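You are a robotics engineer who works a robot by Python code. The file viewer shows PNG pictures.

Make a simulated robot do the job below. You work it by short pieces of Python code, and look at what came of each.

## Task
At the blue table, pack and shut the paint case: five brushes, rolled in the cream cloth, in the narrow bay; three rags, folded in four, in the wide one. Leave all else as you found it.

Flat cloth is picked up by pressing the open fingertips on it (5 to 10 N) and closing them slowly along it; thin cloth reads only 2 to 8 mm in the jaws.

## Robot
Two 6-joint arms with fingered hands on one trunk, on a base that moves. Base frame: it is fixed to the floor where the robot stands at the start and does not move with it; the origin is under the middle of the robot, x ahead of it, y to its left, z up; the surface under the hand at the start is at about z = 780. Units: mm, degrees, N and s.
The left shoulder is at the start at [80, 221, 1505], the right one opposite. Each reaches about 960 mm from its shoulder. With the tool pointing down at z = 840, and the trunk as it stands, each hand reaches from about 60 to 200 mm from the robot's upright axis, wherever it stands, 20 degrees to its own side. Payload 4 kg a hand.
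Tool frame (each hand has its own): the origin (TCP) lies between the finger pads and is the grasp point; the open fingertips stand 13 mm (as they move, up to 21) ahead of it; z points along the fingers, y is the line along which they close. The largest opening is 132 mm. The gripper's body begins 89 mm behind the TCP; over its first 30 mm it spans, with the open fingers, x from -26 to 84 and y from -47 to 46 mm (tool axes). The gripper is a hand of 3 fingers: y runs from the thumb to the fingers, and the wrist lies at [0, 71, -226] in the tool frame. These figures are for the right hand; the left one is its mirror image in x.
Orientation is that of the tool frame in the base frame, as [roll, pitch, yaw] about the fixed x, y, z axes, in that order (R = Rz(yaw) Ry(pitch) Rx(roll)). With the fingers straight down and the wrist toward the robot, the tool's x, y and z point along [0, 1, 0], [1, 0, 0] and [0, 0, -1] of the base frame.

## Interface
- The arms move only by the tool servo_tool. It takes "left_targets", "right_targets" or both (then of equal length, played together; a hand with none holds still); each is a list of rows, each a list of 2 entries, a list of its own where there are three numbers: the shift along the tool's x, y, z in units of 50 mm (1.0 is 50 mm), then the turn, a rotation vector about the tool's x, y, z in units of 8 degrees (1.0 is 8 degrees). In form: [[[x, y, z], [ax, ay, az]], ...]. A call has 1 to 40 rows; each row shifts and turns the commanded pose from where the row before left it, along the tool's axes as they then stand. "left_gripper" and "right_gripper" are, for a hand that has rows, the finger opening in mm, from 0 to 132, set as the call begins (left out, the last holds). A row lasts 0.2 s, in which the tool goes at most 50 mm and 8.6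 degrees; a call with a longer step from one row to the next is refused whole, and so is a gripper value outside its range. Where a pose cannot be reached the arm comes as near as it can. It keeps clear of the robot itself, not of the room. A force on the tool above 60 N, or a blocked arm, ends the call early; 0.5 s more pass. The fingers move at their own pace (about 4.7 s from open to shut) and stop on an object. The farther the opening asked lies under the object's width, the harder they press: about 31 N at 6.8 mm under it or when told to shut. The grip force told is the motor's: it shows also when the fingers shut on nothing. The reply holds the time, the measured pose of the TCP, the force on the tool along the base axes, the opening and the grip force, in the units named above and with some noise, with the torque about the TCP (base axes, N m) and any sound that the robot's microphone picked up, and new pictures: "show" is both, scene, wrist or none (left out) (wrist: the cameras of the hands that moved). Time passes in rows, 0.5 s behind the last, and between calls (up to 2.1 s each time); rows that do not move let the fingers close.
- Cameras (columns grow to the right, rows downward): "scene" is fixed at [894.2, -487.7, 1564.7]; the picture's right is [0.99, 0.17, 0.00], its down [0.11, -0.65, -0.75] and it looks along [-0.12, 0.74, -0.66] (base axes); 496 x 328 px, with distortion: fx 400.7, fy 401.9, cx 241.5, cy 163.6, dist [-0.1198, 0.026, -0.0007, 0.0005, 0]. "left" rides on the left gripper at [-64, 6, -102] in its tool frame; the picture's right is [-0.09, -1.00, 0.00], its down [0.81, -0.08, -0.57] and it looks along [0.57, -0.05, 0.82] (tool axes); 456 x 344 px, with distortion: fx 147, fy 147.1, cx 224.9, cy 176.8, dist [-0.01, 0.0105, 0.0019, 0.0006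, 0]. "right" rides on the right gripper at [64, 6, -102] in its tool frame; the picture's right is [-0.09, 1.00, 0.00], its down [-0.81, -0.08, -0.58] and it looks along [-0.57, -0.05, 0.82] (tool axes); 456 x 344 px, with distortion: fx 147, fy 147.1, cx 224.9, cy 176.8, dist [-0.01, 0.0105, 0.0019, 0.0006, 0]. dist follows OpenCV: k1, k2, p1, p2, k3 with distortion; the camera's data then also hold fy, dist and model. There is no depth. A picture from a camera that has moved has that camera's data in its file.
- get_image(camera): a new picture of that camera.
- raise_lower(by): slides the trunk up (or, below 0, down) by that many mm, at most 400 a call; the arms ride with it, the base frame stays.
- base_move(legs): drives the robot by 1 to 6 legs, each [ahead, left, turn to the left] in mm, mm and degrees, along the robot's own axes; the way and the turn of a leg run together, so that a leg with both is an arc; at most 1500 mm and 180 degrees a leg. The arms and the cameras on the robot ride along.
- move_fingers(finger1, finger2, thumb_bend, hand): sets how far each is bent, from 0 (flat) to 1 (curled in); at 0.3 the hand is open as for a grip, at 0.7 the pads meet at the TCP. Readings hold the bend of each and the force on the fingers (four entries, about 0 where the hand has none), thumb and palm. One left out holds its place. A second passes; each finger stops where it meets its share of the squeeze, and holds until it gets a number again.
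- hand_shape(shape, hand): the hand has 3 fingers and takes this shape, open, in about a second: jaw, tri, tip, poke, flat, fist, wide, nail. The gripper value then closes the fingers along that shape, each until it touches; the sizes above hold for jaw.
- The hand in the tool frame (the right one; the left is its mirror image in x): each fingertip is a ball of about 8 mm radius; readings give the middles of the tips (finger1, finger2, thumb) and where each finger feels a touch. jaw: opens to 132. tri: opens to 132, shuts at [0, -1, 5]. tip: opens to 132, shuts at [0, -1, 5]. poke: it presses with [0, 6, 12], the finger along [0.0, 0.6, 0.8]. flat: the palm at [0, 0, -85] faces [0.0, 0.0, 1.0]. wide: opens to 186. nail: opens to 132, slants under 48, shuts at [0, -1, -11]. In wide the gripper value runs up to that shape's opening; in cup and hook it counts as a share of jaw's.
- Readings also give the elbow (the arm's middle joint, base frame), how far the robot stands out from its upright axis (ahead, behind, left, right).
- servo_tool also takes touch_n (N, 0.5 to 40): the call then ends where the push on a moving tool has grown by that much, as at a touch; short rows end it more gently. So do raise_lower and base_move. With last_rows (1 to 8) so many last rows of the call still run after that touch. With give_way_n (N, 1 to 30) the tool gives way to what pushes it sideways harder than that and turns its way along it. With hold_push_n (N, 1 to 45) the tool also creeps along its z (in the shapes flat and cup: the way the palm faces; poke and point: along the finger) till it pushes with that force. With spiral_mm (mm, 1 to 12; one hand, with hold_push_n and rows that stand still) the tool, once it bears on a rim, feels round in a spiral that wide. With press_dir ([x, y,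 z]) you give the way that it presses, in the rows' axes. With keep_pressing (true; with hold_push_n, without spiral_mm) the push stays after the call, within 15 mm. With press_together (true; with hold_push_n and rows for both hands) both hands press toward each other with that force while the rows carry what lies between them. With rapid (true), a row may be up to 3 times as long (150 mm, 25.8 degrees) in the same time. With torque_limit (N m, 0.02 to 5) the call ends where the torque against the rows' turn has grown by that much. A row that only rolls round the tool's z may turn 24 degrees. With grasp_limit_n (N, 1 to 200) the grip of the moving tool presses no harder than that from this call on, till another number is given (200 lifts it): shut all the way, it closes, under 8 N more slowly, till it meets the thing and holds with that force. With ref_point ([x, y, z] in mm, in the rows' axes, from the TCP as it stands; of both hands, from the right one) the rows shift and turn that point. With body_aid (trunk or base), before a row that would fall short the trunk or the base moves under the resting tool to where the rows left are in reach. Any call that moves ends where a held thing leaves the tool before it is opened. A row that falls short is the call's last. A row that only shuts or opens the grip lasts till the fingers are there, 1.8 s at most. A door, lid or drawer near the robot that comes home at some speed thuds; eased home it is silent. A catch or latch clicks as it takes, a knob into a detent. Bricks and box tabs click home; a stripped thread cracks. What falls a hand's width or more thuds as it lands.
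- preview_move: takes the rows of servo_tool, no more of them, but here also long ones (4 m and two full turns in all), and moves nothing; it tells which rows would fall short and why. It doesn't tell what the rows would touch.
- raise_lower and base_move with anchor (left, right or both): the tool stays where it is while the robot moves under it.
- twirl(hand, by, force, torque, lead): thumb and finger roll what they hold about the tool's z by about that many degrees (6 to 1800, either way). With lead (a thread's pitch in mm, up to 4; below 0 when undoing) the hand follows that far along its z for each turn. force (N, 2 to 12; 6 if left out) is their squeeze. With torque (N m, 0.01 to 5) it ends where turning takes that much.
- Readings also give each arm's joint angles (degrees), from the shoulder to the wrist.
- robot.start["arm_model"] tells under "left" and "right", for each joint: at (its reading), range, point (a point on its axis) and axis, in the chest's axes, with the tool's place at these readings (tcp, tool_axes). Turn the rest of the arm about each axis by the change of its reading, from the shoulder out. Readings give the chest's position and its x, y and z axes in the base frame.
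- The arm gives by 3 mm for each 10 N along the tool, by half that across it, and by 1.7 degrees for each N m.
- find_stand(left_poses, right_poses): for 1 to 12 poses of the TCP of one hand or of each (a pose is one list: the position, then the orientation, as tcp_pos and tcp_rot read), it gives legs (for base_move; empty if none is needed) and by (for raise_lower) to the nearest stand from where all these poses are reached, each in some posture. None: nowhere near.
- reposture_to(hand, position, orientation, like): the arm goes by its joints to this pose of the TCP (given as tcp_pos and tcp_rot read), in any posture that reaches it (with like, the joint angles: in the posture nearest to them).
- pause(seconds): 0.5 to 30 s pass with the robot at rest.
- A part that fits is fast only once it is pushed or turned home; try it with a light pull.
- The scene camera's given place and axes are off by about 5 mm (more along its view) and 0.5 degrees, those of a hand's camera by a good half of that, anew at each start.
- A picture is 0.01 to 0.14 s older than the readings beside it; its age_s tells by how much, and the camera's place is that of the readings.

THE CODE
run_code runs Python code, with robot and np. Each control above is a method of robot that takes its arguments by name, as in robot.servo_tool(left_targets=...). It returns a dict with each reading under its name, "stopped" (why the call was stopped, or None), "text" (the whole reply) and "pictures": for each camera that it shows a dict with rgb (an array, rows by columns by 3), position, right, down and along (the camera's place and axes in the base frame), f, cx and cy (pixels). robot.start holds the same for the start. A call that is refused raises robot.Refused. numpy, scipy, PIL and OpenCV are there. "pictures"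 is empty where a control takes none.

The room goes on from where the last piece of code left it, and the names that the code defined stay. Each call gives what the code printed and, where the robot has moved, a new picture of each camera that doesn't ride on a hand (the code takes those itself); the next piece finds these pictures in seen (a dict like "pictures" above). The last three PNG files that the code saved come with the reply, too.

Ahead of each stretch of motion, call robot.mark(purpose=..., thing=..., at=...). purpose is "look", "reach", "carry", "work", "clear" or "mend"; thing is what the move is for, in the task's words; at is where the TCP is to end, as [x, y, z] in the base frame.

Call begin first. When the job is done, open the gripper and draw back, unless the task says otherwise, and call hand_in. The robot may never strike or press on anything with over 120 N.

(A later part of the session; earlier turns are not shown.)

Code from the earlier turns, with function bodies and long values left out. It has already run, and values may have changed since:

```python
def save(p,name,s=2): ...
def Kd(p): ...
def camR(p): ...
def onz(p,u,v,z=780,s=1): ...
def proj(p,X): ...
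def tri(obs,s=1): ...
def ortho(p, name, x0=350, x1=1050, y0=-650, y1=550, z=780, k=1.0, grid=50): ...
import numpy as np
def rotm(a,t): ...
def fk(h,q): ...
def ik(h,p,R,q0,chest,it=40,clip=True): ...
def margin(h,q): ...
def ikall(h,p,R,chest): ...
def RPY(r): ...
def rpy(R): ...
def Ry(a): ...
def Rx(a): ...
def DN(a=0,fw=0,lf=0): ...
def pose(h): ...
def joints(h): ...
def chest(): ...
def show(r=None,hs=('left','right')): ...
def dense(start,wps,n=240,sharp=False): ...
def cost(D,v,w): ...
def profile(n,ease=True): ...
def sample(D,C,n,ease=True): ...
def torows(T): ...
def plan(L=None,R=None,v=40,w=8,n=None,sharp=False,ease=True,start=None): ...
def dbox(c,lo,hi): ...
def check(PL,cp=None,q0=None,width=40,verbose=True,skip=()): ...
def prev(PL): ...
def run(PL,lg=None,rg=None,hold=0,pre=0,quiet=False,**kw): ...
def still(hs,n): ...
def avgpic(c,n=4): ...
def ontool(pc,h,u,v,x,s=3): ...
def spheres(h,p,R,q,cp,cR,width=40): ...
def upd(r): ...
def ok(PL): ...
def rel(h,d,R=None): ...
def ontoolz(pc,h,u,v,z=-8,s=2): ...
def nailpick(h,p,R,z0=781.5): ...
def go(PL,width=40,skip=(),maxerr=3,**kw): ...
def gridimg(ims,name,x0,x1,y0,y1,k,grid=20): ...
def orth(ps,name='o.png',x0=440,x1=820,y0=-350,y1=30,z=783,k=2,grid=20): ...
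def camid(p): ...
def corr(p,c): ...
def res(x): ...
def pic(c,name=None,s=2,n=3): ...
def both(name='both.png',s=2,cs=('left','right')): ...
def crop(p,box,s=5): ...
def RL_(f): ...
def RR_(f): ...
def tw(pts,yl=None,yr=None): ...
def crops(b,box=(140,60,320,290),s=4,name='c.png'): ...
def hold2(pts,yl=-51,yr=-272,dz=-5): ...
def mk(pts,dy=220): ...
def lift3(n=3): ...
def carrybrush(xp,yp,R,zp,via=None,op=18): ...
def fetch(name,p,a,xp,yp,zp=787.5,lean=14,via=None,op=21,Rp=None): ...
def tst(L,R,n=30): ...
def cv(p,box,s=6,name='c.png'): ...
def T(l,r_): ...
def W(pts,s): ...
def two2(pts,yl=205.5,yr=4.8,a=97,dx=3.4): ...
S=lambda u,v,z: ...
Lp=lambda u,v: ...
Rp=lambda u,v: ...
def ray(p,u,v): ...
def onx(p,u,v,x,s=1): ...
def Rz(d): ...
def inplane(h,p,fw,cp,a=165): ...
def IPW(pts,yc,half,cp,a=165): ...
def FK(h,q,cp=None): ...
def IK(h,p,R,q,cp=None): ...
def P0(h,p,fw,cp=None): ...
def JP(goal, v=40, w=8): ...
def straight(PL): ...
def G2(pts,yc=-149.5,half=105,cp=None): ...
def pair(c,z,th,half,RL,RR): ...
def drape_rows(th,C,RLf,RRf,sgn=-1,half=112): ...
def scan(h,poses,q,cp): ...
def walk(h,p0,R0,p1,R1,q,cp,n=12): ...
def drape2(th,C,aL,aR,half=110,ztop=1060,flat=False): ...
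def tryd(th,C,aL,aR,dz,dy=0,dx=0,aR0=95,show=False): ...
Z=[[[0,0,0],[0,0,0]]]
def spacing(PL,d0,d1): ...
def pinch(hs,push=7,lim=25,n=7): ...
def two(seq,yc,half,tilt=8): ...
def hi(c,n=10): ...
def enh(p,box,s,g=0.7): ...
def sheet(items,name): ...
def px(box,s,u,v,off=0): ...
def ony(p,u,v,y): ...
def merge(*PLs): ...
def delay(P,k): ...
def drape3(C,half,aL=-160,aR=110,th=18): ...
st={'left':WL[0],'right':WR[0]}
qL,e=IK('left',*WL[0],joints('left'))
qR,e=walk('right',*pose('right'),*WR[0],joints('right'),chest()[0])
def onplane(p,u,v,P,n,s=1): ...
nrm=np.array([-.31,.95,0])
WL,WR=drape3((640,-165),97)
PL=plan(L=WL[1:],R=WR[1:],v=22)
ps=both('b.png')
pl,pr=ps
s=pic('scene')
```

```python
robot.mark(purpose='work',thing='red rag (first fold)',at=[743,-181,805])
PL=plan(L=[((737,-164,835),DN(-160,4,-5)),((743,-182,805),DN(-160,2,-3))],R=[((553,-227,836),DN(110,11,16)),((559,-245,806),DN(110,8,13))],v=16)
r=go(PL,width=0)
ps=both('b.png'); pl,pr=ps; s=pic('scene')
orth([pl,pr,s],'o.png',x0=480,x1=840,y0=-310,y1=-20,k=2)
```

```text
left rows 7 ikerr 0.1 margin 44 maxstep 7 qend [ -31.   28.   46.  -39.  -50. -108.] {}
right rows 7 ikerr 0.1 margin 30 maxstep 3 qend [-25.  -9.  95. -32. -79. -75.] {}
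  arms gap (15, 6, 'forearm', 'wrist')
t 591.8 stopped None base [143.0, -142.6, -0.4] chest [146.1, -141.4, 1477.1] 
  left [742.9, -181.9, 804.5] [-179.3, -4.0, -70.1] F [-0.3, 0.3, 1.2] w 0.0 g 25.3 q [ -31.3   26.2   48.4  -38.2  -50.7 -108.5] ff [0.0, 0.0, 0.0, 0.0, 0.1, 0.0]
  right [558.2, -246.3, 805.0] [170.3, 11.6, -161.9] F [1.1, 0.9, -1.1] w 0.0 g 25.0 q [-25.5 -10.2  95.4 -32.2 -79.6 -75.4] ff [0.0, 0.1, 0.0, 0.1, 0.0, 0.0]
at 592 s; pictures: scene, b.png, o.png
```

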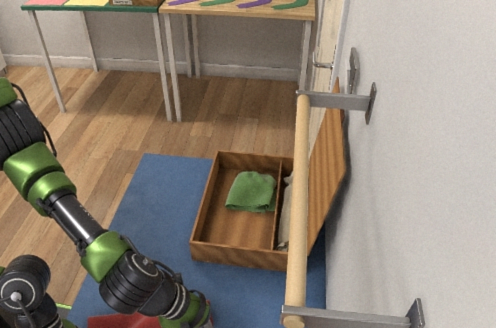

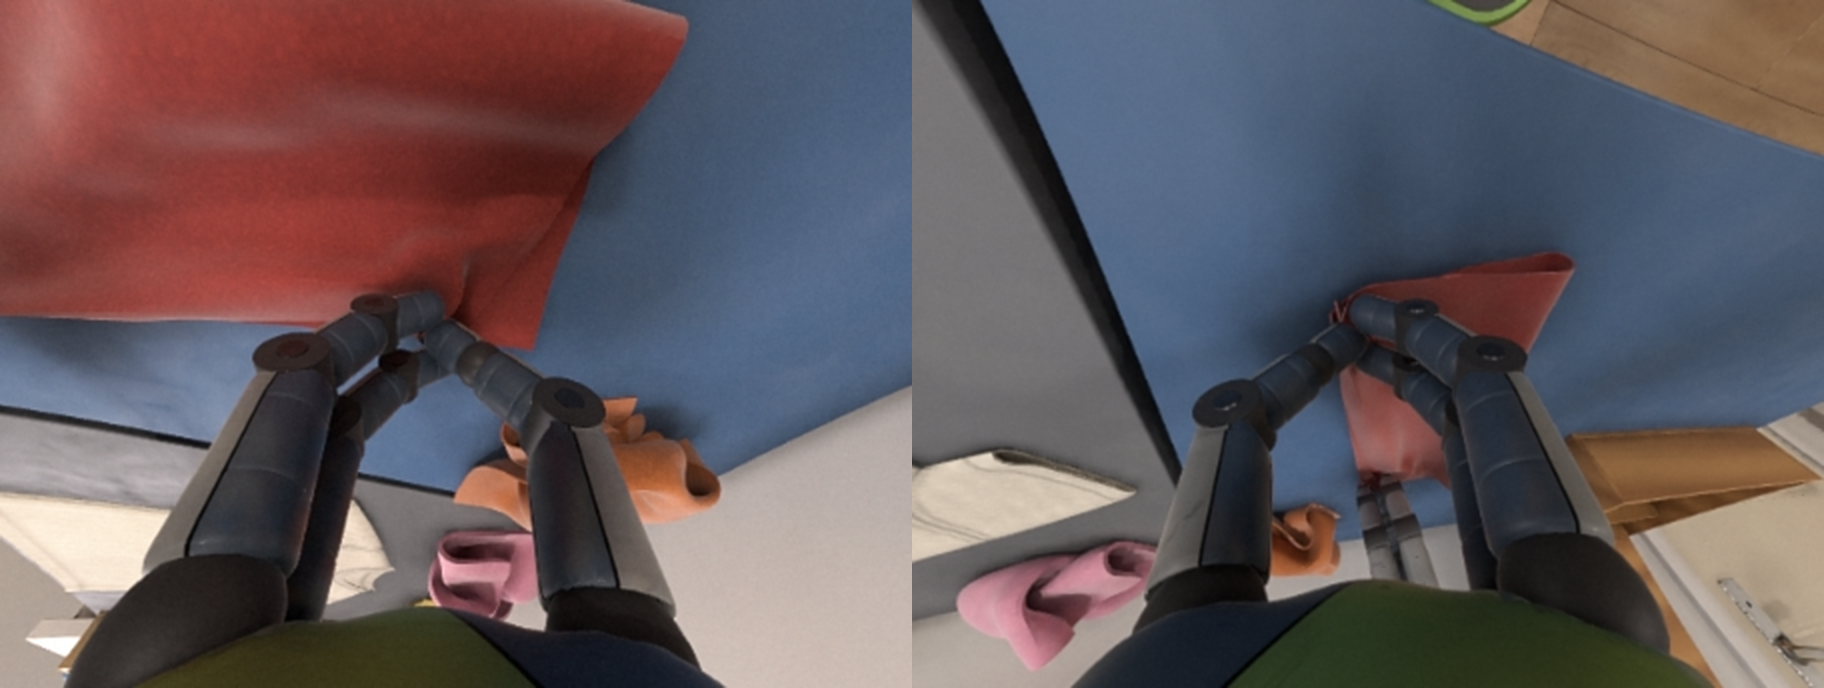

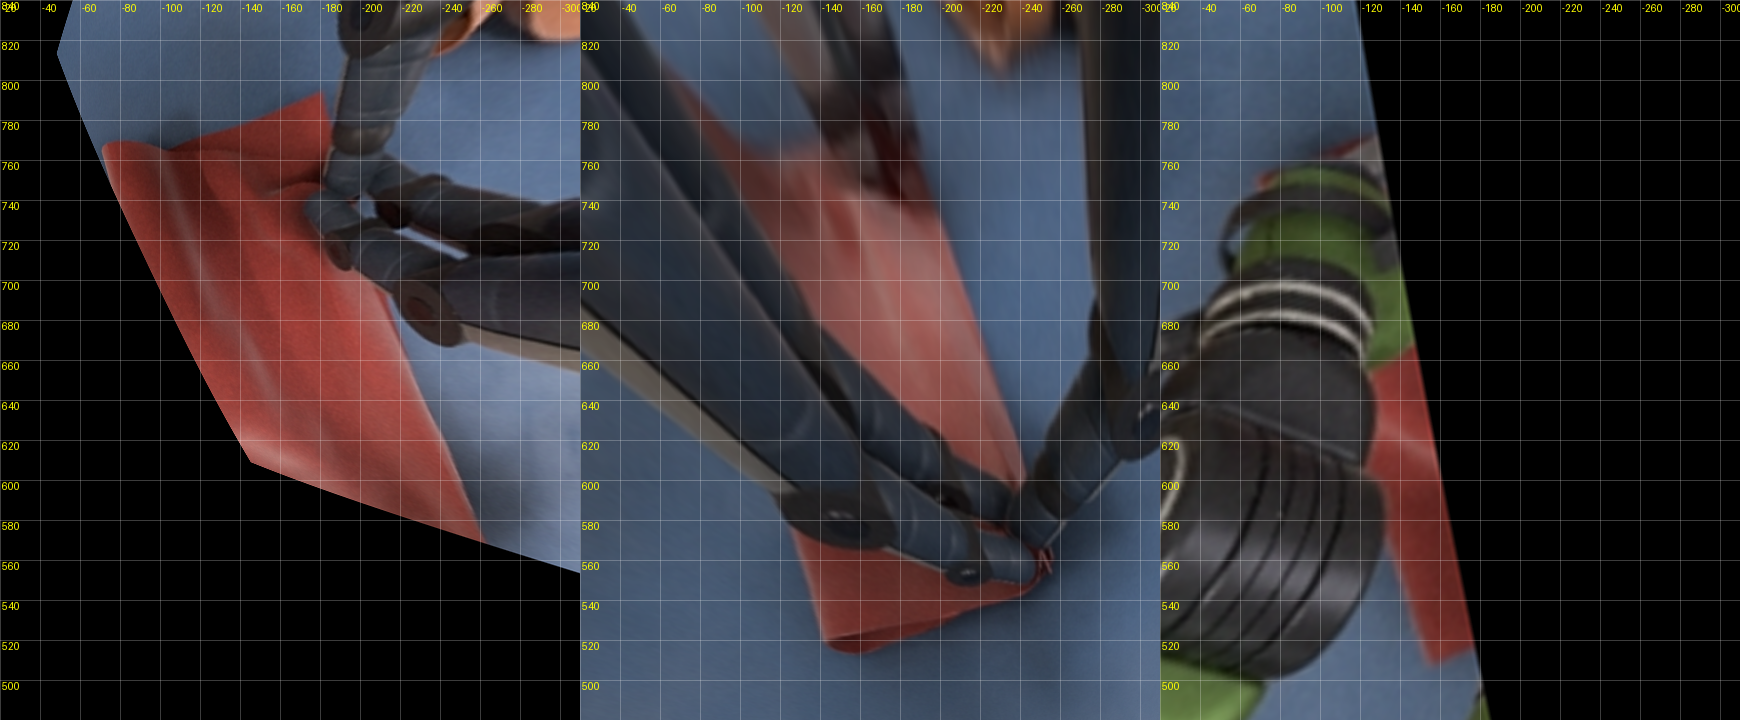

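```python
PL=plan(L=[((749,-179,803),DN(-160,2,-3))],R=[((564,-242,804),DN(110,8,13))],n=1,ease=False)
r=go(PL,width=0,quiet=True)
robot.mark(purpose='reach',thing='red rag (far end)',at=[745,-88,855])
PLl=plan(L=[((750,-178,840),DN(-160,2,-4)),((748,-115,865),DN(-163,1,-7)),((745,-85,858),DN(-165,0,-7))],v=24)
PR=plan(R=[((563,-246,842),DN(112,8,13)),((660,-222,875),DN(150,4,10)),((762,-185,858),DN(186,2,7))],v=30)
r=go(merge(PLl,PR),width=28,lg=28,rg=30,pre=3)
ps=both('b.png'); pl,pr=ps; s=pic('scene')
orth([pl,pr],'o.png',x0=480,x1=840,y0=-290,y1=-40,k=3)
```

```text
left rows 1 ikerr 0.2 margin 42 maxstep 3 qend [ -31.   29.   44.  -39.  -49. -108.] {}
right rows 1 ikerr 0.1 margin 36 maxstep 1 qend [-25.  -9.  93. -32. -79. -75.] {}
  arms gap (16, 1, 'forearm', 'wrist')
left rows 13 ikerr 0.1 margin 35 maxstep 7 qend [ -19.   16.   73.  -19.  -55. -137.] {}
right rows 13 ikerr 0.1 margin 7 maxstep 10 qend [ -17.   17.   71.   -4.  -45. -165.] {}
  arms gap (-18, 13, 'wrist', 'wrist')
t 597.5 stopped None base [143.0, -142.6, -0.4] chest [147.0, -140.6, 1477.1] 
  left [745.6, -84.6, 858.2] [178.3, -6.7, -74.7] F [0.3, 0.3, 0.1] w 29.0 g 0.1 q [ -18.8   15.1   74.7  -19.5  -55.4 -137.1] ff [0.0, 0.0, 0.1, 0.0, 0.0, 0.0]
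  right [762.0, -185.0, 858.0] [-177.2, 6.8, -84.0] F [0.2, 0.4, -1.2] w 31.3 g 0.1 q [ -17.5   15.9   72.5   -3.8  -45.2 -164.6] ff [0.1, 0.0, 0.0, 0.1, 0.0, 0.0]
at 598 s; pictures: scene, b.png, o.png
```

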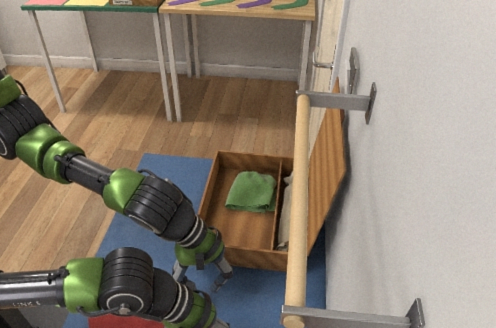

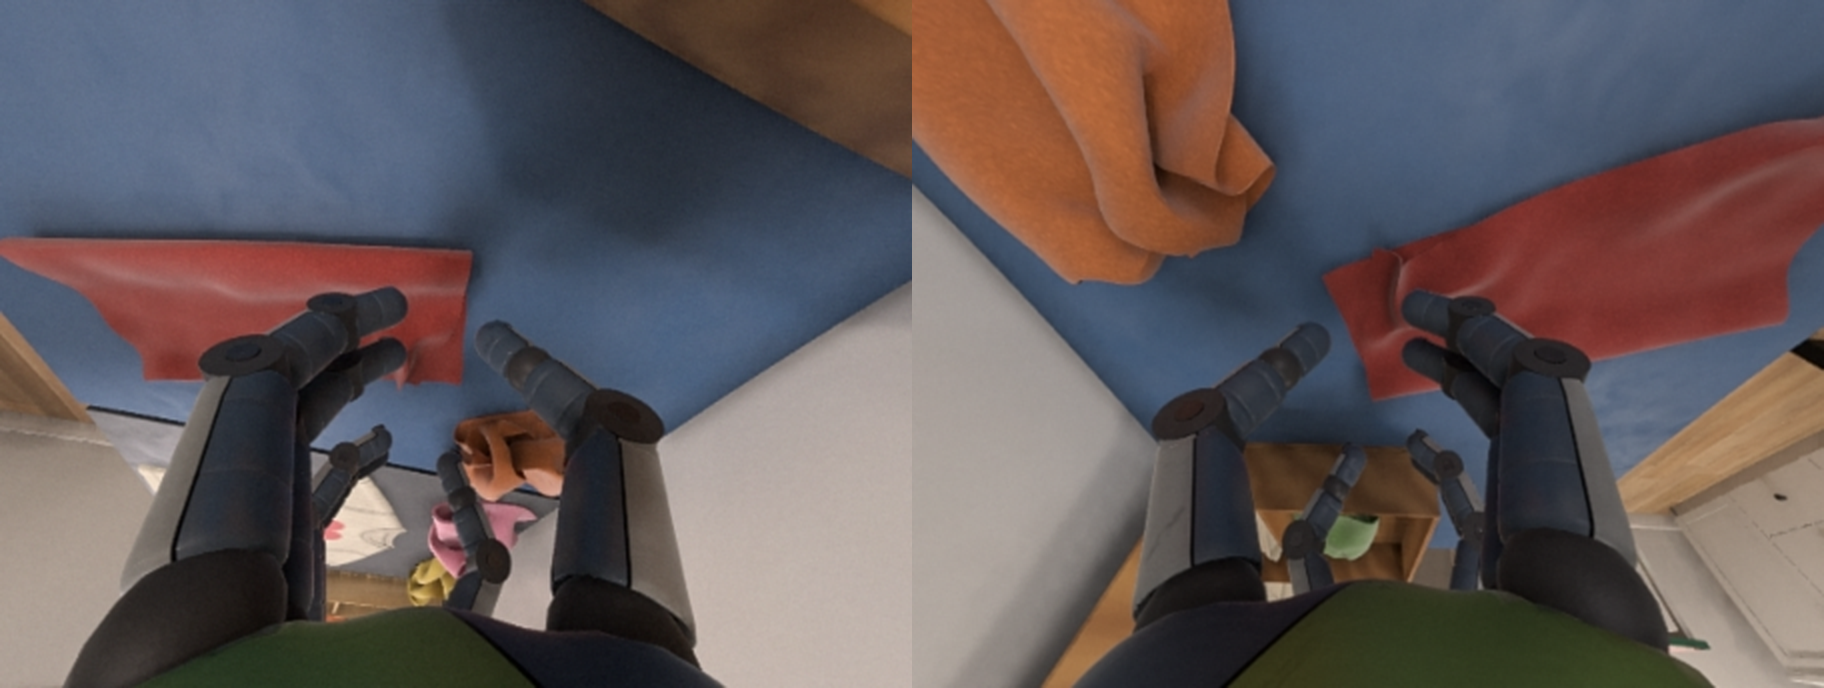

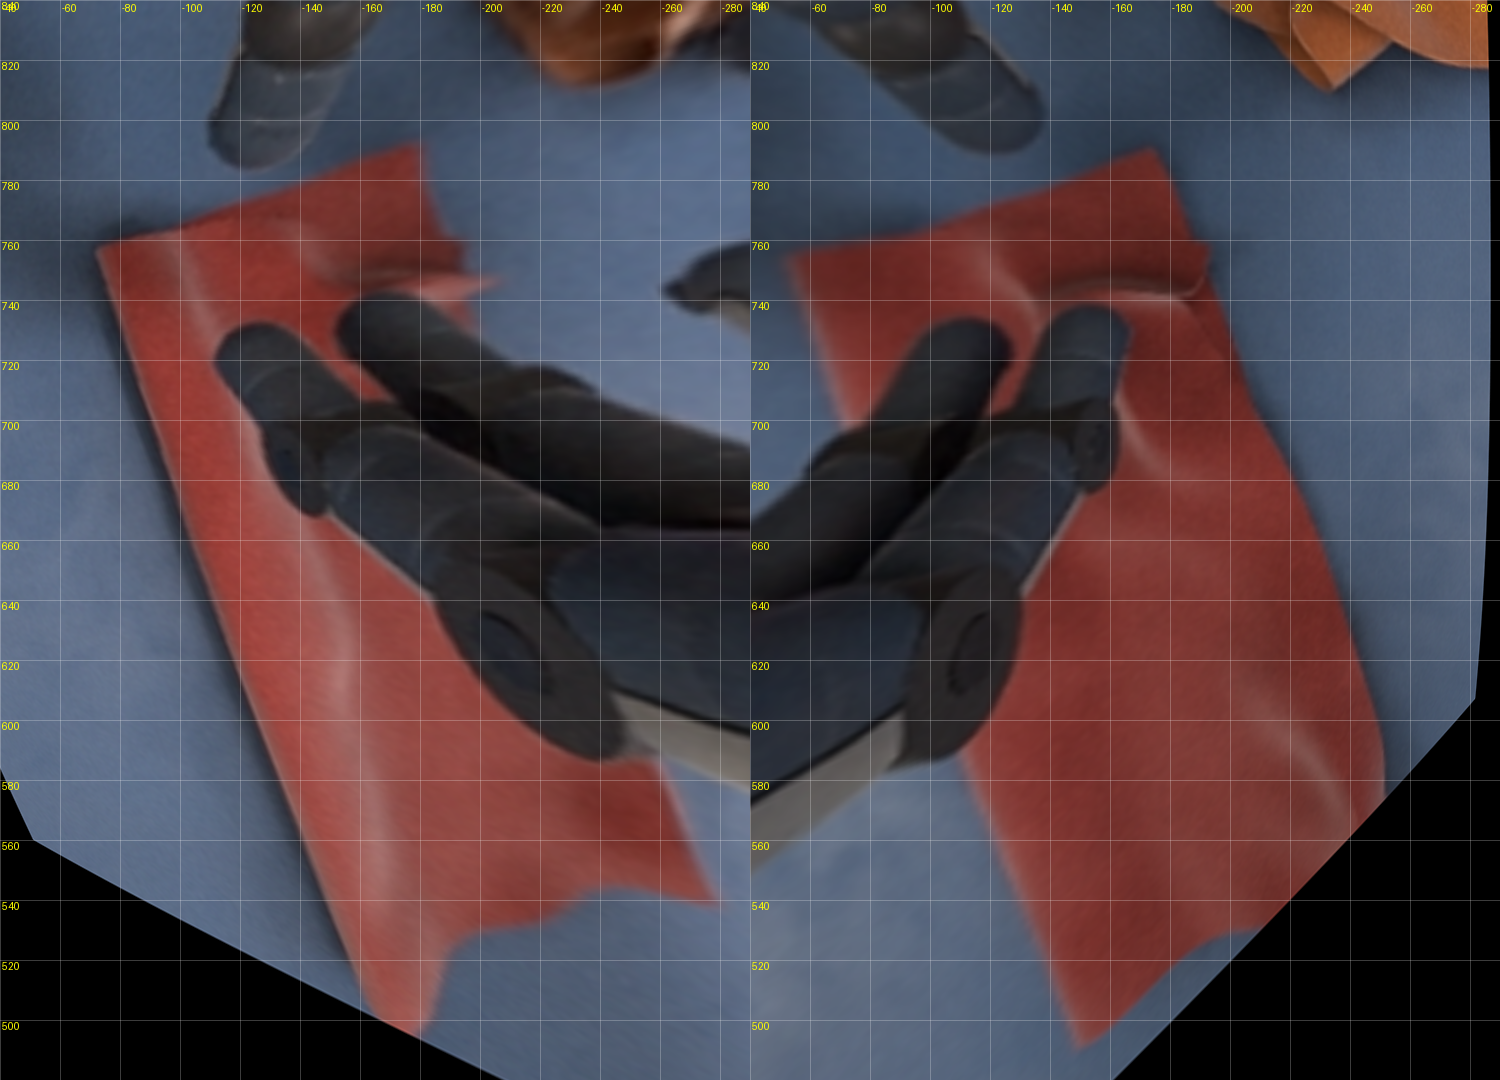

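```python
robot.mark(purpose='reach',thing='red rag (far end)',at=[734,-92,796])
PL=plan(L=[((734,-91,815),DN(-166,0,-5))],R=[((759,-173,815),DN(189,0,4.5))],v=18)
r=go(PL,width=32,rg=32,quiet=True)
PL=plan(L=[((734,-91,792),DN(-166,0,-5))],R=[((759,-173,792),DN(189,0,4.5))],v=9)
r=go(PL,width=32,touch_n=3)
ps=both('b.png'); pl,pr=ps
```

```text
left rows 3 ikerr 0.1 margin 36 maxstep 3 qend [ -21.   16.   66.  -24.  -49. -133.] {}
right rows 3 ikerr 0.1 margin 6 maxstep 4 qend [ -19.   20.   59.   -5.  -39. -166.] {}
  arms gap (-42, 3, 'wrist', 'wrist')
left rows 3 ikerr 0.2 margin 40 maxstep 2 qend [ -21.   17.   60.  -25.  -45. -130.] {}
right rows 3 ikerr 0.2 margin 6 maxstep 2 qend [ -19.   22.   52.   -6.  -34. -165.] {}
  arms gap (-43, 0, 'wrist', 'wrist')
t 600.4 stopped stopped in row 3 (right hand): the force on the tool changed by as much as was asked; the commanded pose now lies on the row's line, as far along as the tool got base [143.0, -142.6, -0.4] chest [147.5, -140.5, 1477.0] 
  left [735.1, -91.8, 797.0] [178.8, -4.7, -76.2] F [0.0, 0.0, 0.5] w 29.0 g 0.1 q [ -20.8   16.5   62.4  -25.1  -46.2 -131.2] ff [0.0, 0.1, 0.0, 0.0, 0.1, 0.0]
  right [758.9, -173.4, 797.0] [-179.5, 4.3, -81.3] F [-0.1, 0.1, -0.2] w 33.1 g 0.0 q [ -19.3   20.6   55.9   -5.9  -36.  -164.5] ff [0.1, 0.0, 0.0, 0.1, 0.0, 0.0]
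at 600 s; pictures: scene, b.png
```

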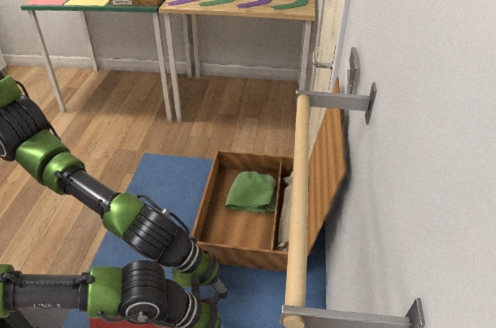

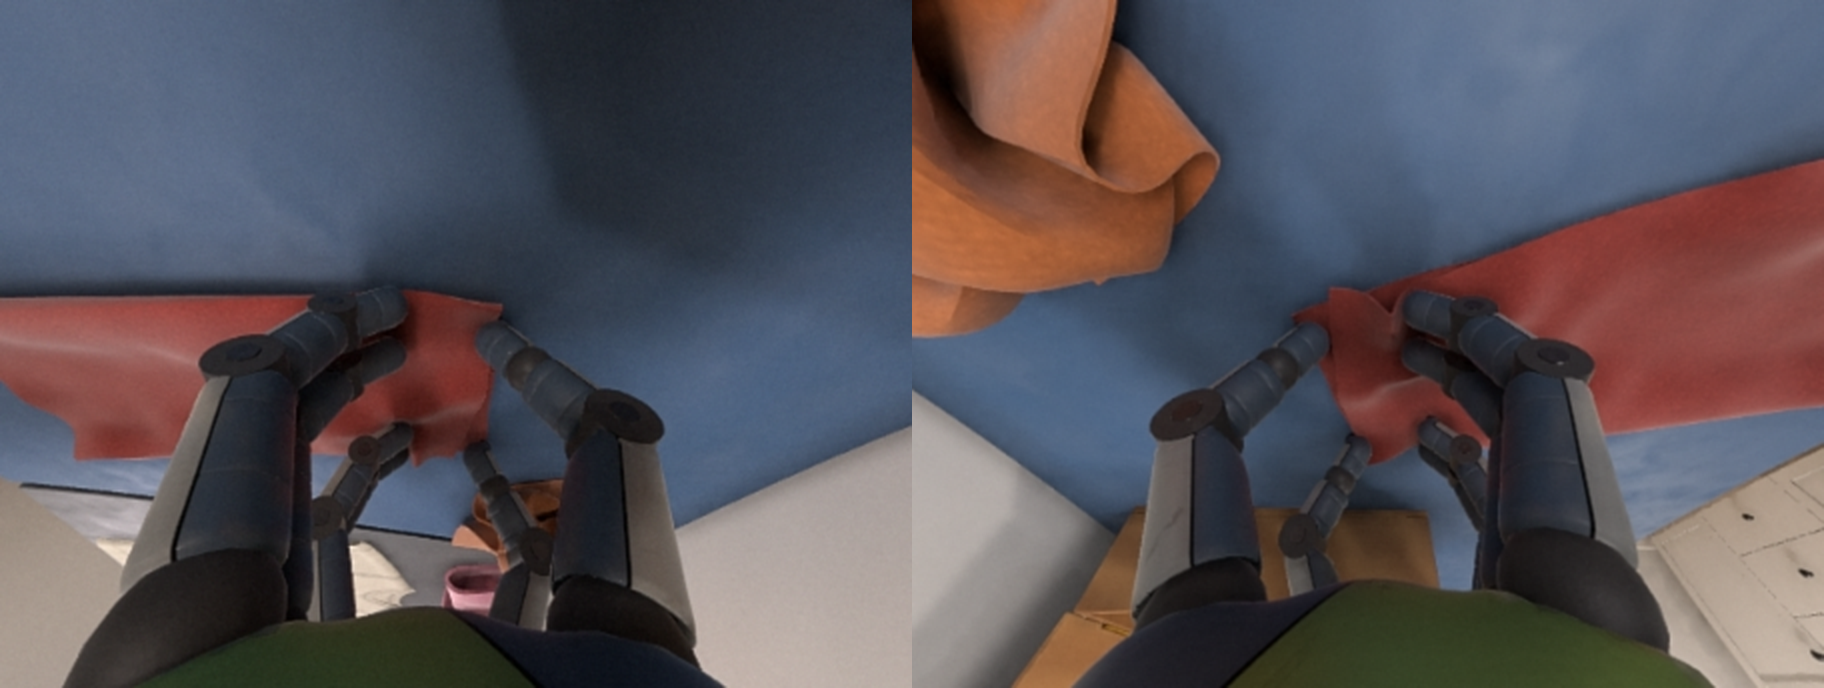

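```python
robot.mark(purpose='work',thing='red rag',at=[735,-92,795])
r=pinch(['left','right'],push=8)
ps=both('b.png'); pl,pr=ps
sheet([(pl,(160,115,280,245),7,0.7),(pr,(180,115,300,245),7,0.7)],'c.png')
```

```text
left [734.5, -93.1, 795.1] F [-0.63, -1.77, 7.87] w 0.6 25.0 [[-11.8, 1.9, 4.4], [12.2, -1.1, 4.4], [-0.4, -13.5, 3.1]] [0.1, 0.1, 0.1, 0.0, 0.0, 0.1]
right [759.1, -171.8, 793.7] F [-0.43, 2.35, 8.27] w 7.0 24.9 [[12.0, 10.5, 1.2], [-11.3, 7.5, 4.4], [0.2, -4.1, 0.8]] [0.0, 0.0, 0.1, 0.0, 0.1, 0.0]
at 605 s; pictures: scene, b.png, c.png
```

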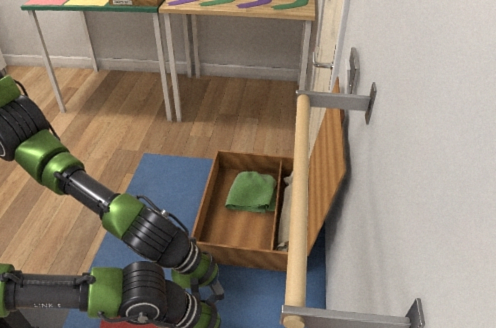

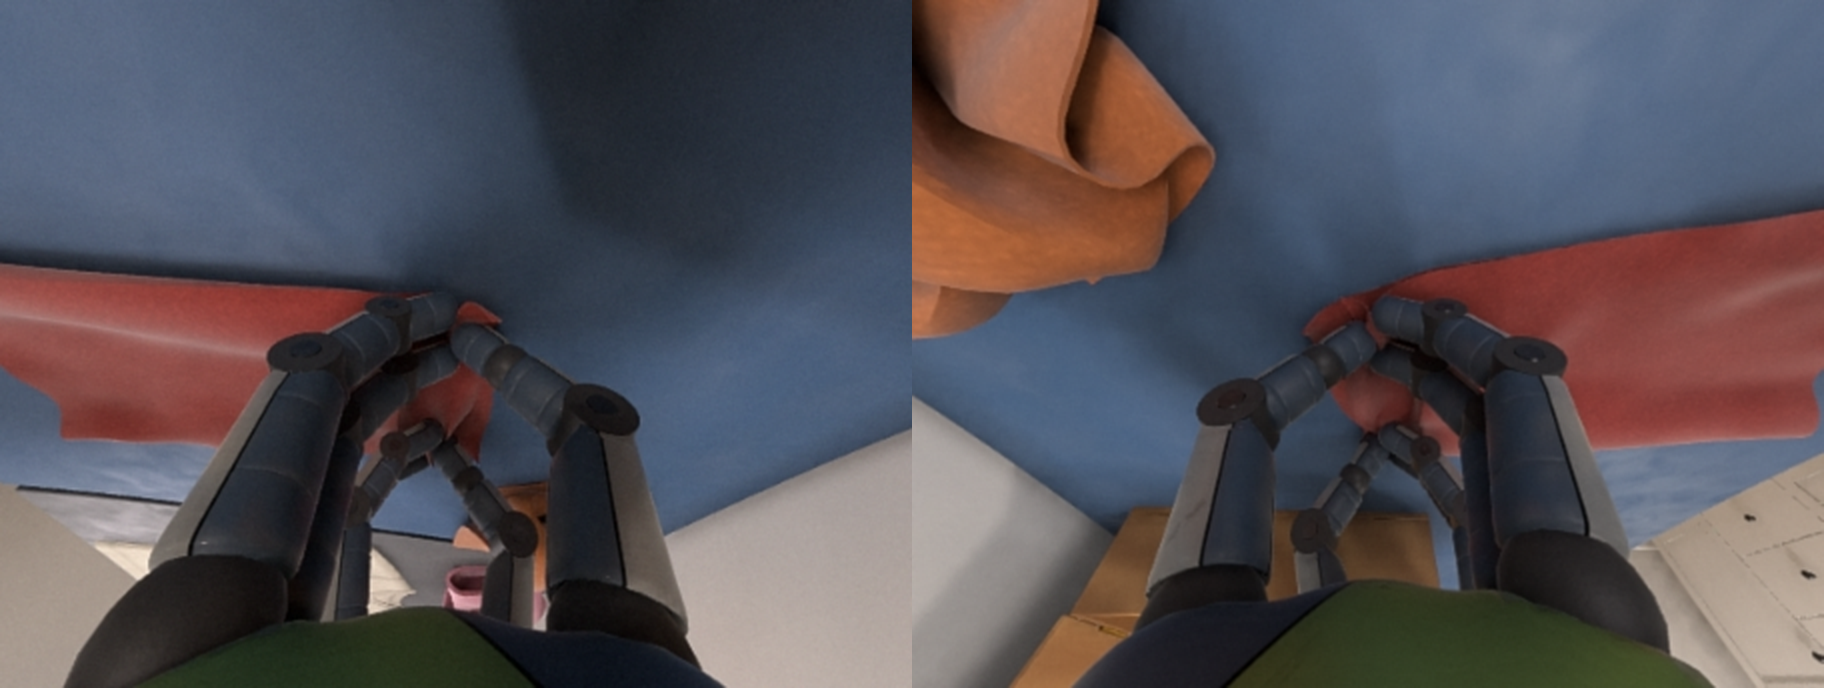

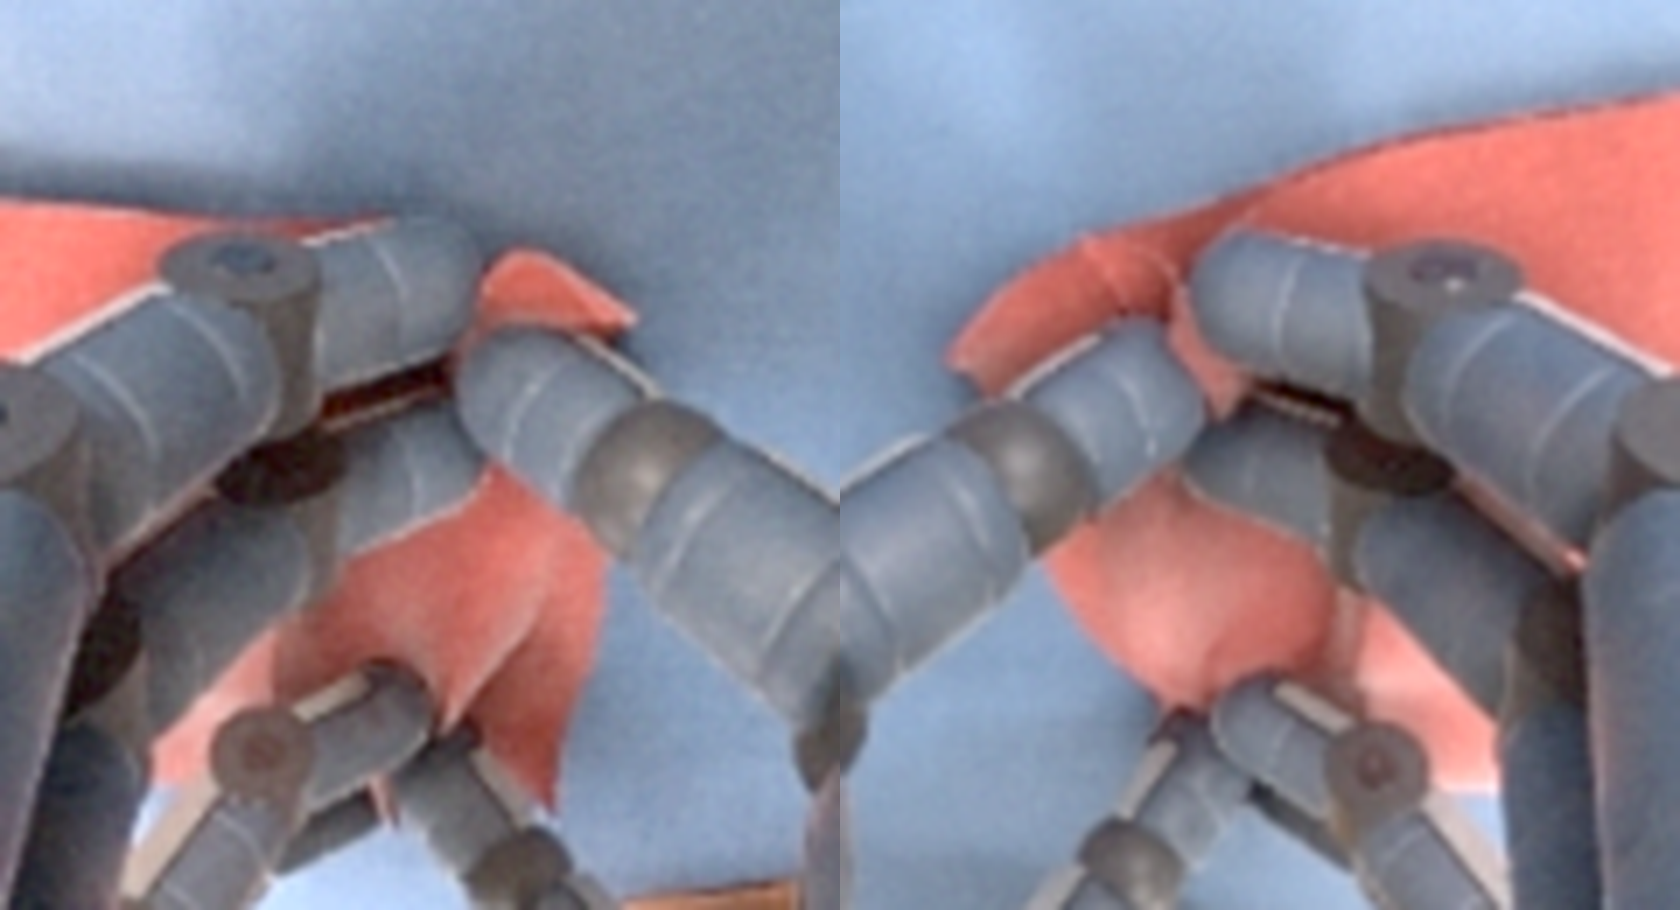

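```python
robot.mark(purpose='carry',thing='red rag',at=[735,-93,822])
PL=plan(L=[((737,-93,822),DN(-166,0,-5))],R=[((761,-172,822),DN(189,0,5))],v=12)
r=go(PL,width=0)
ps=both('b.png'); pl,pr=ps
sheet([(pl,(160,115,280,245),7,0.7),(pr,(180,115,300,245),7,0.7)],'c.png')
```

```text
left rows 3 ikerr 0.2 margin 39 maxstep 2 qend [ -21.   17.   66.  -23.  -50. -133.] {}
right rows 3 ikerr 0.3 margin 6 maxstep 3 qend [ -19.   21.   60.   -4.  -39. -166.] {}
  arms gap (-44, 2, 'wrist', 'wrist')
t 606.3 stopped None base [143.0, -142.6, -0.4] chest [147.3, -140.5, 1477.1] 
  left [736.1, -91.4, 817.1] [178.7, -4.8, -75.7] F [0.0, -0.4, -0.2] w 0.0 g 25.1 q [ -20.7   15.6   67.   -23.8  -49.8 -132.9] ff [0.0, 0.1, 0.1, 0.1, 0.0, 0.0]
  right [760.1, -173.1, 817.8] [-179.4, 4.6, -80.8] F [0.7, 0.8, -1.1] w 5.8 g 25.4 q [ -19.1   19.5   61.2   -4.5  -39.9 -166.3] ff [0.1, 0.0, 0.1, 0.0, 0.0, 0.0]
at 606 s; pictures: scene, b.png, c.png
```

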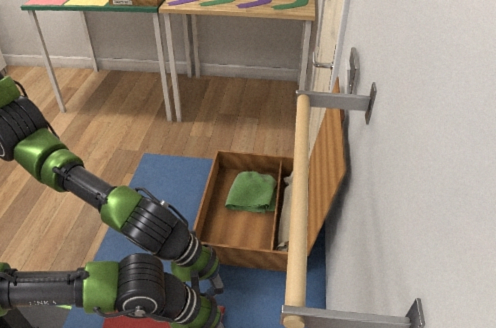

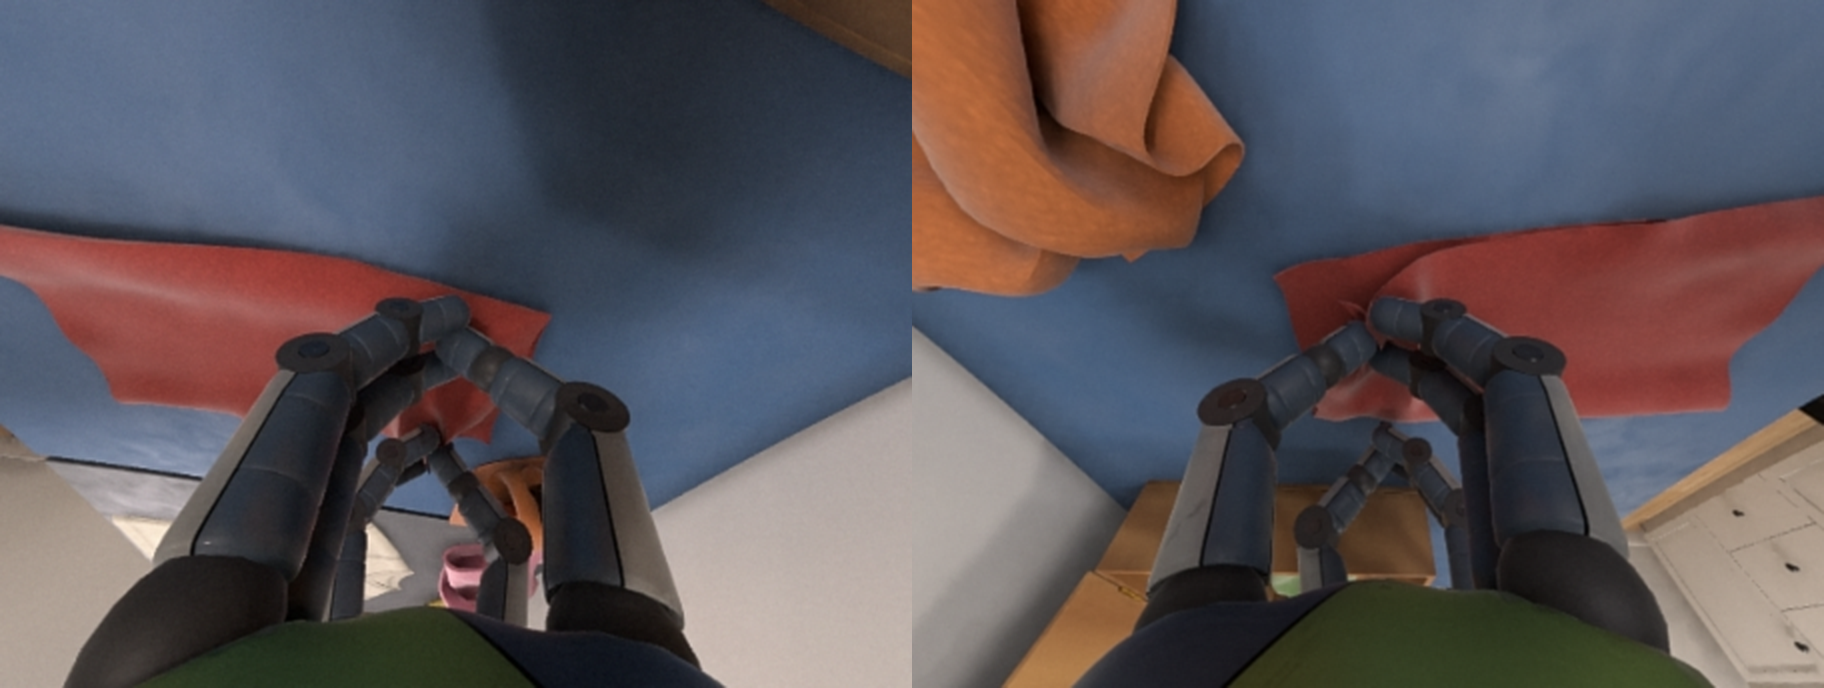

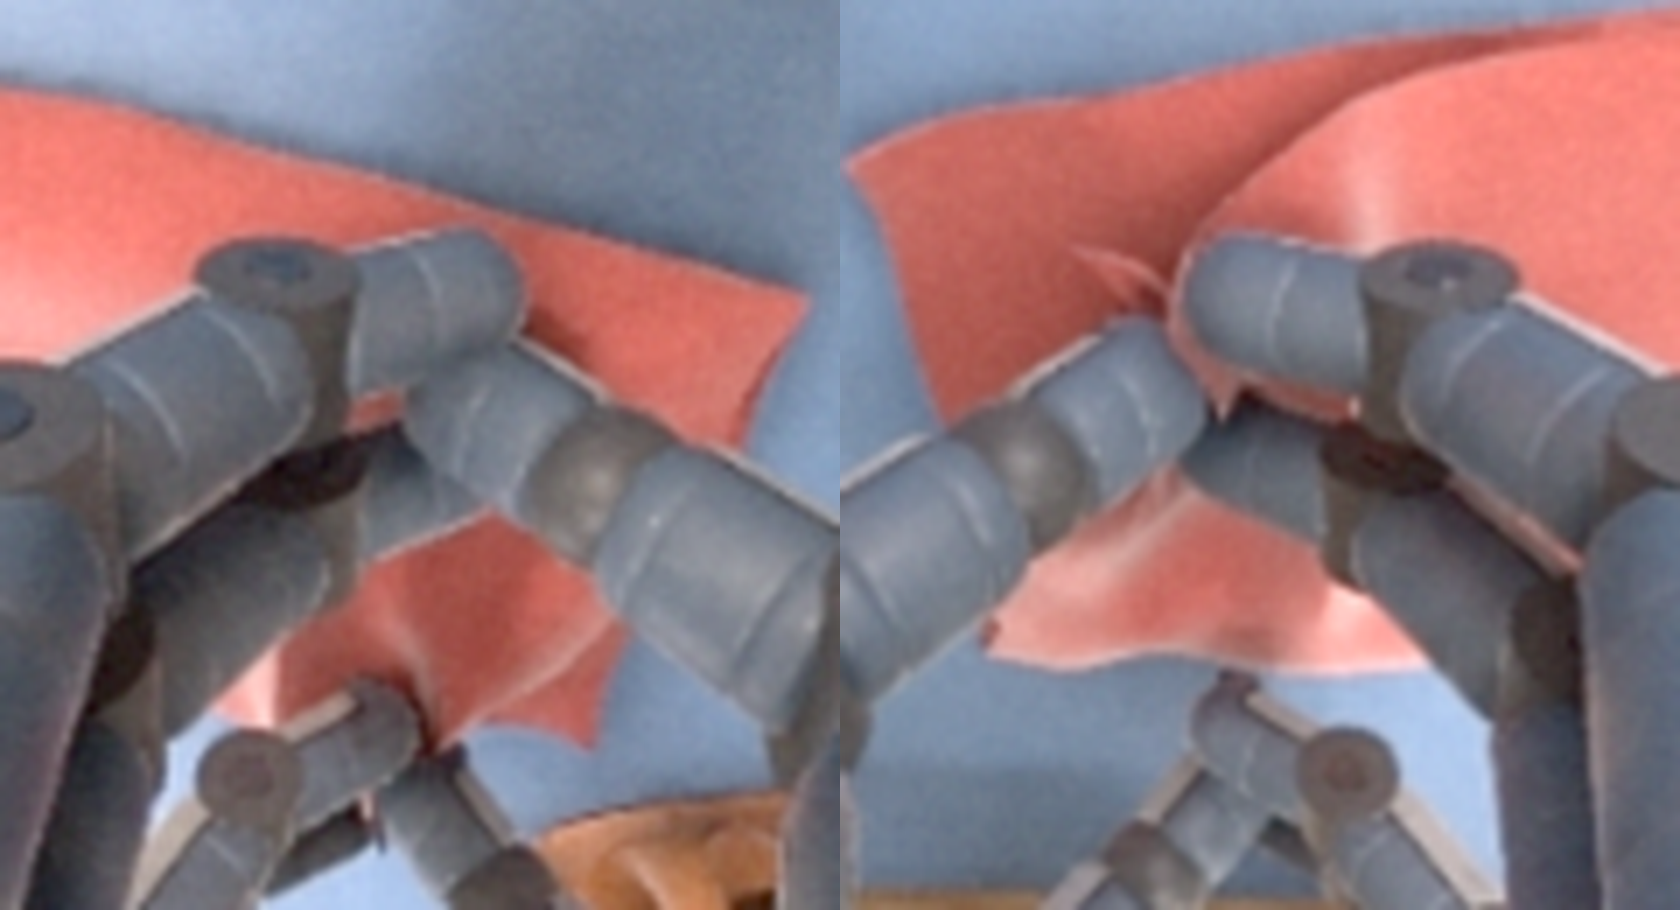

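```python
print('lower corner',tri([(pr,*px((180,115),7,848,165,840)),(pl,*px((160,115),7,595,748))]), onz(pr,*px((180,115),7,848,165,840),782))
print('fold corner',tri([(pr,*px((180,115),7,985,640,840)),(pl,*px((160,115),7,806,296))]))
orth([pl,pr],'o.png',x0=660,x1=840,y0=-230,y1=-40,k=4)
print(r['left_moment'],r['right_moment'],r['left_wrist_force'],r['right_wrist_force'])
```

```text
lower corner (array([ 803.1, -184.2,  789.7]), [0.8, 0.8]) [ 804.5 -180.8  782. ]
fold corner (array([789.5, -79.3, 782.9]), [0.7, 0.7])
[0.08, 0.0, 0.03] [-0.1, 0.07, -0.02] [0.0, -0.4, -0.2] [0.7, 0.8, -1.1]
at 606 s; pictures: o.png
```

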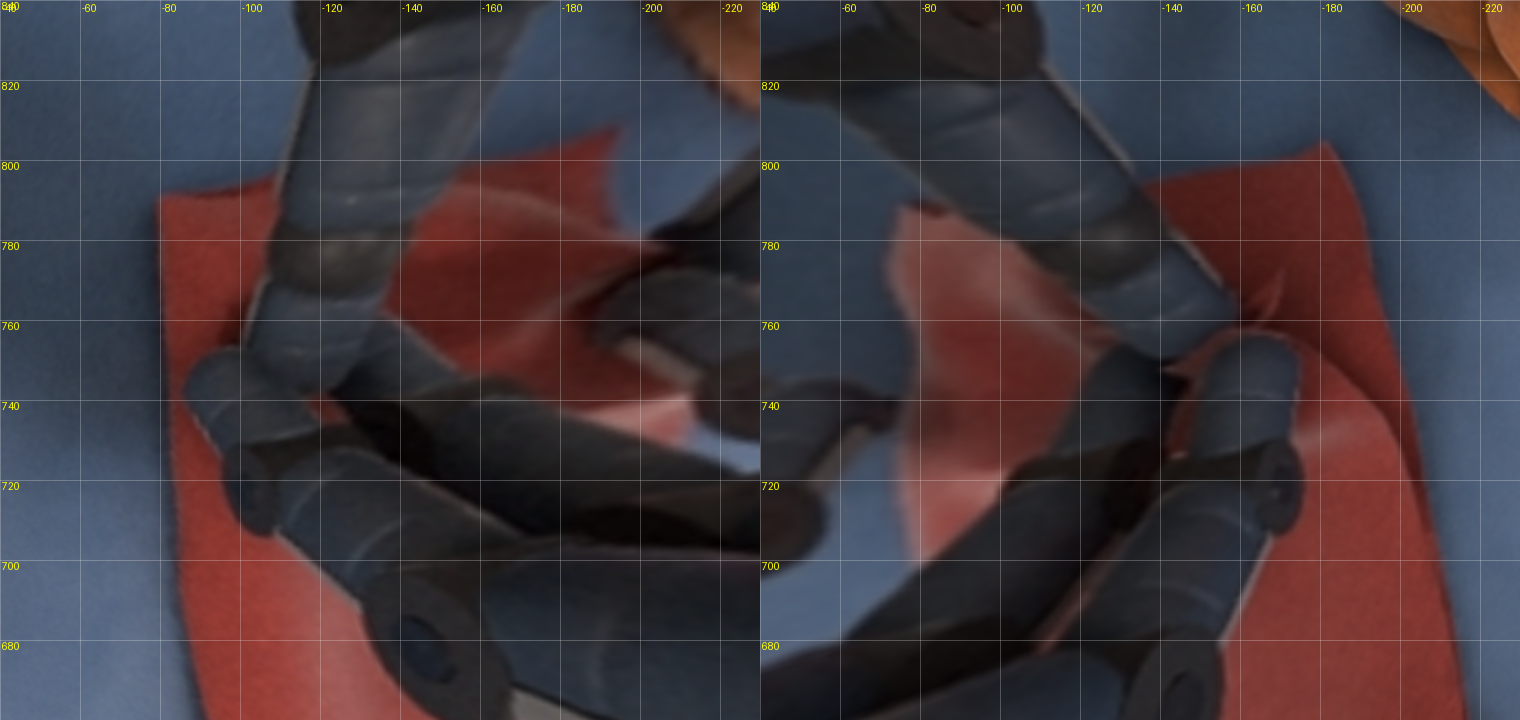

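```python
robot.mark(purpose='mend',thing='red rag (far end)',at=[765,-177,796])
PL=plan(L=[((755,-88,835),DN(-172,-2,-13))],R=[((765,-177,801),DN(187,-4.5,1))],v=10)
r=go(PL,width=30,lg=32,quiet=True)
r=robot.servo_tool(right_targets=Z*5,right_gripper=30); upd(r); M0=np.array(r['right_moment']); F0=np.array(r['right_mean force']); print(M0,F0,r['right_tcp_pos'],r['right_width'])
r=robot.servo_tool(right_targets=Z*4,hold_push_n=10); upd(r); M1=np.array(r['right_moment']); F1=np.array(r['right_wrist_force']); print(M1,F1,r['right_tcp_pos'],r['right_fingertips'],r['right_finger forces'])
dF=F1-F0; dM=M1-M0; print('centre of pressure x,y',-dM[1]/dF[2]*1000,dM[0]/dF[2]*1000,dF)
ps=both('b.png'); pl,pr=ps
```

```text
left rows 3 ikerr 0.1 margin 22 maxstep 6 qend [ -15.   18.   66.   -6.  -46. -150.] {}
right rows 3 ikerr 0.1 margin 7 maxstep 4 qend [ -20.   27.   48.   -9.  -40. -162.] {}
  arms gap (-43, 0, 'wrist', 'wrist')
[-0.2  0.1  0. ] [ 0.6  1.3 -1.2] [765.5, -176.3, 800.8] 29.9
[-0.1 -0.2 -0. ] [ 0.  -0.7 10.2] [766.9, -176.1, 796.4] [[11.1, 23.6, 4.4], [-11.7, 22.5, 4.8], [0.2, -22.4, 3.0]] [0.1, 0.1, 0.0, 0.1, 0.0, 0.0]
centre of pressure x,y 25.349650349650354 10.48951048951049 [-0.6 -2.  11.4]
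at 611 s; pictures: scene, b.png
```

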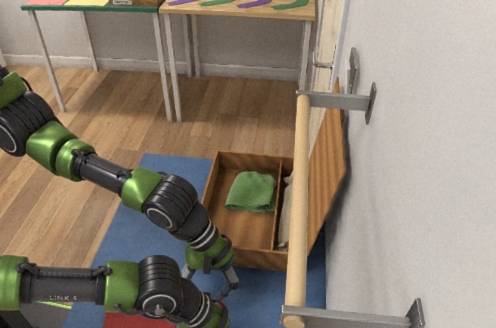

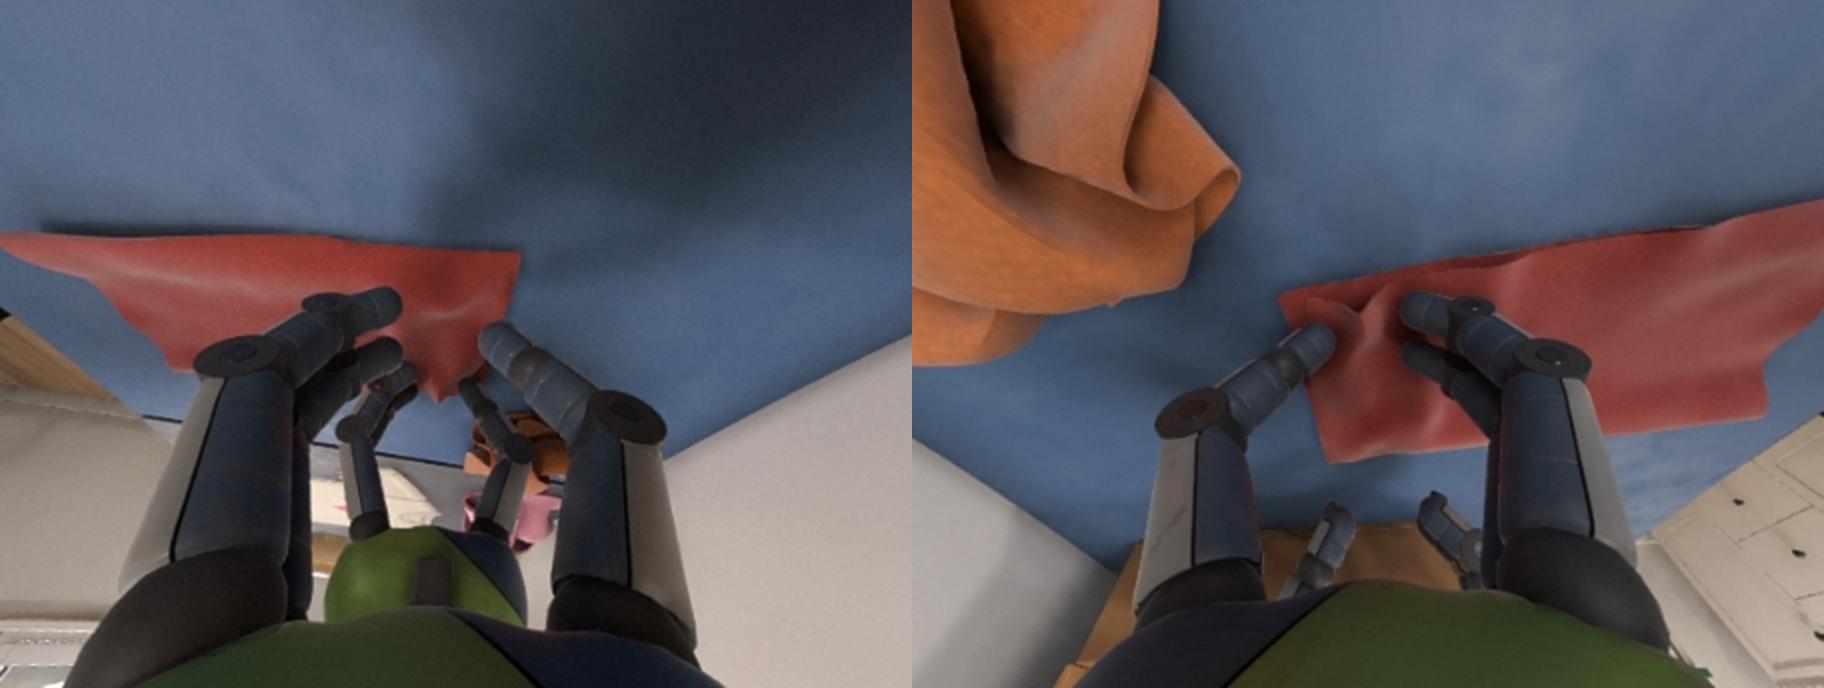

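```python
pr=hi('right'); pl=hi('left')
sheet([(pr,(175,125,275,235),9,0.6),(pl,(185,150,265,215),10,0.6)],'c.png')
```

```text
at 611 s; pictures: c.png
```

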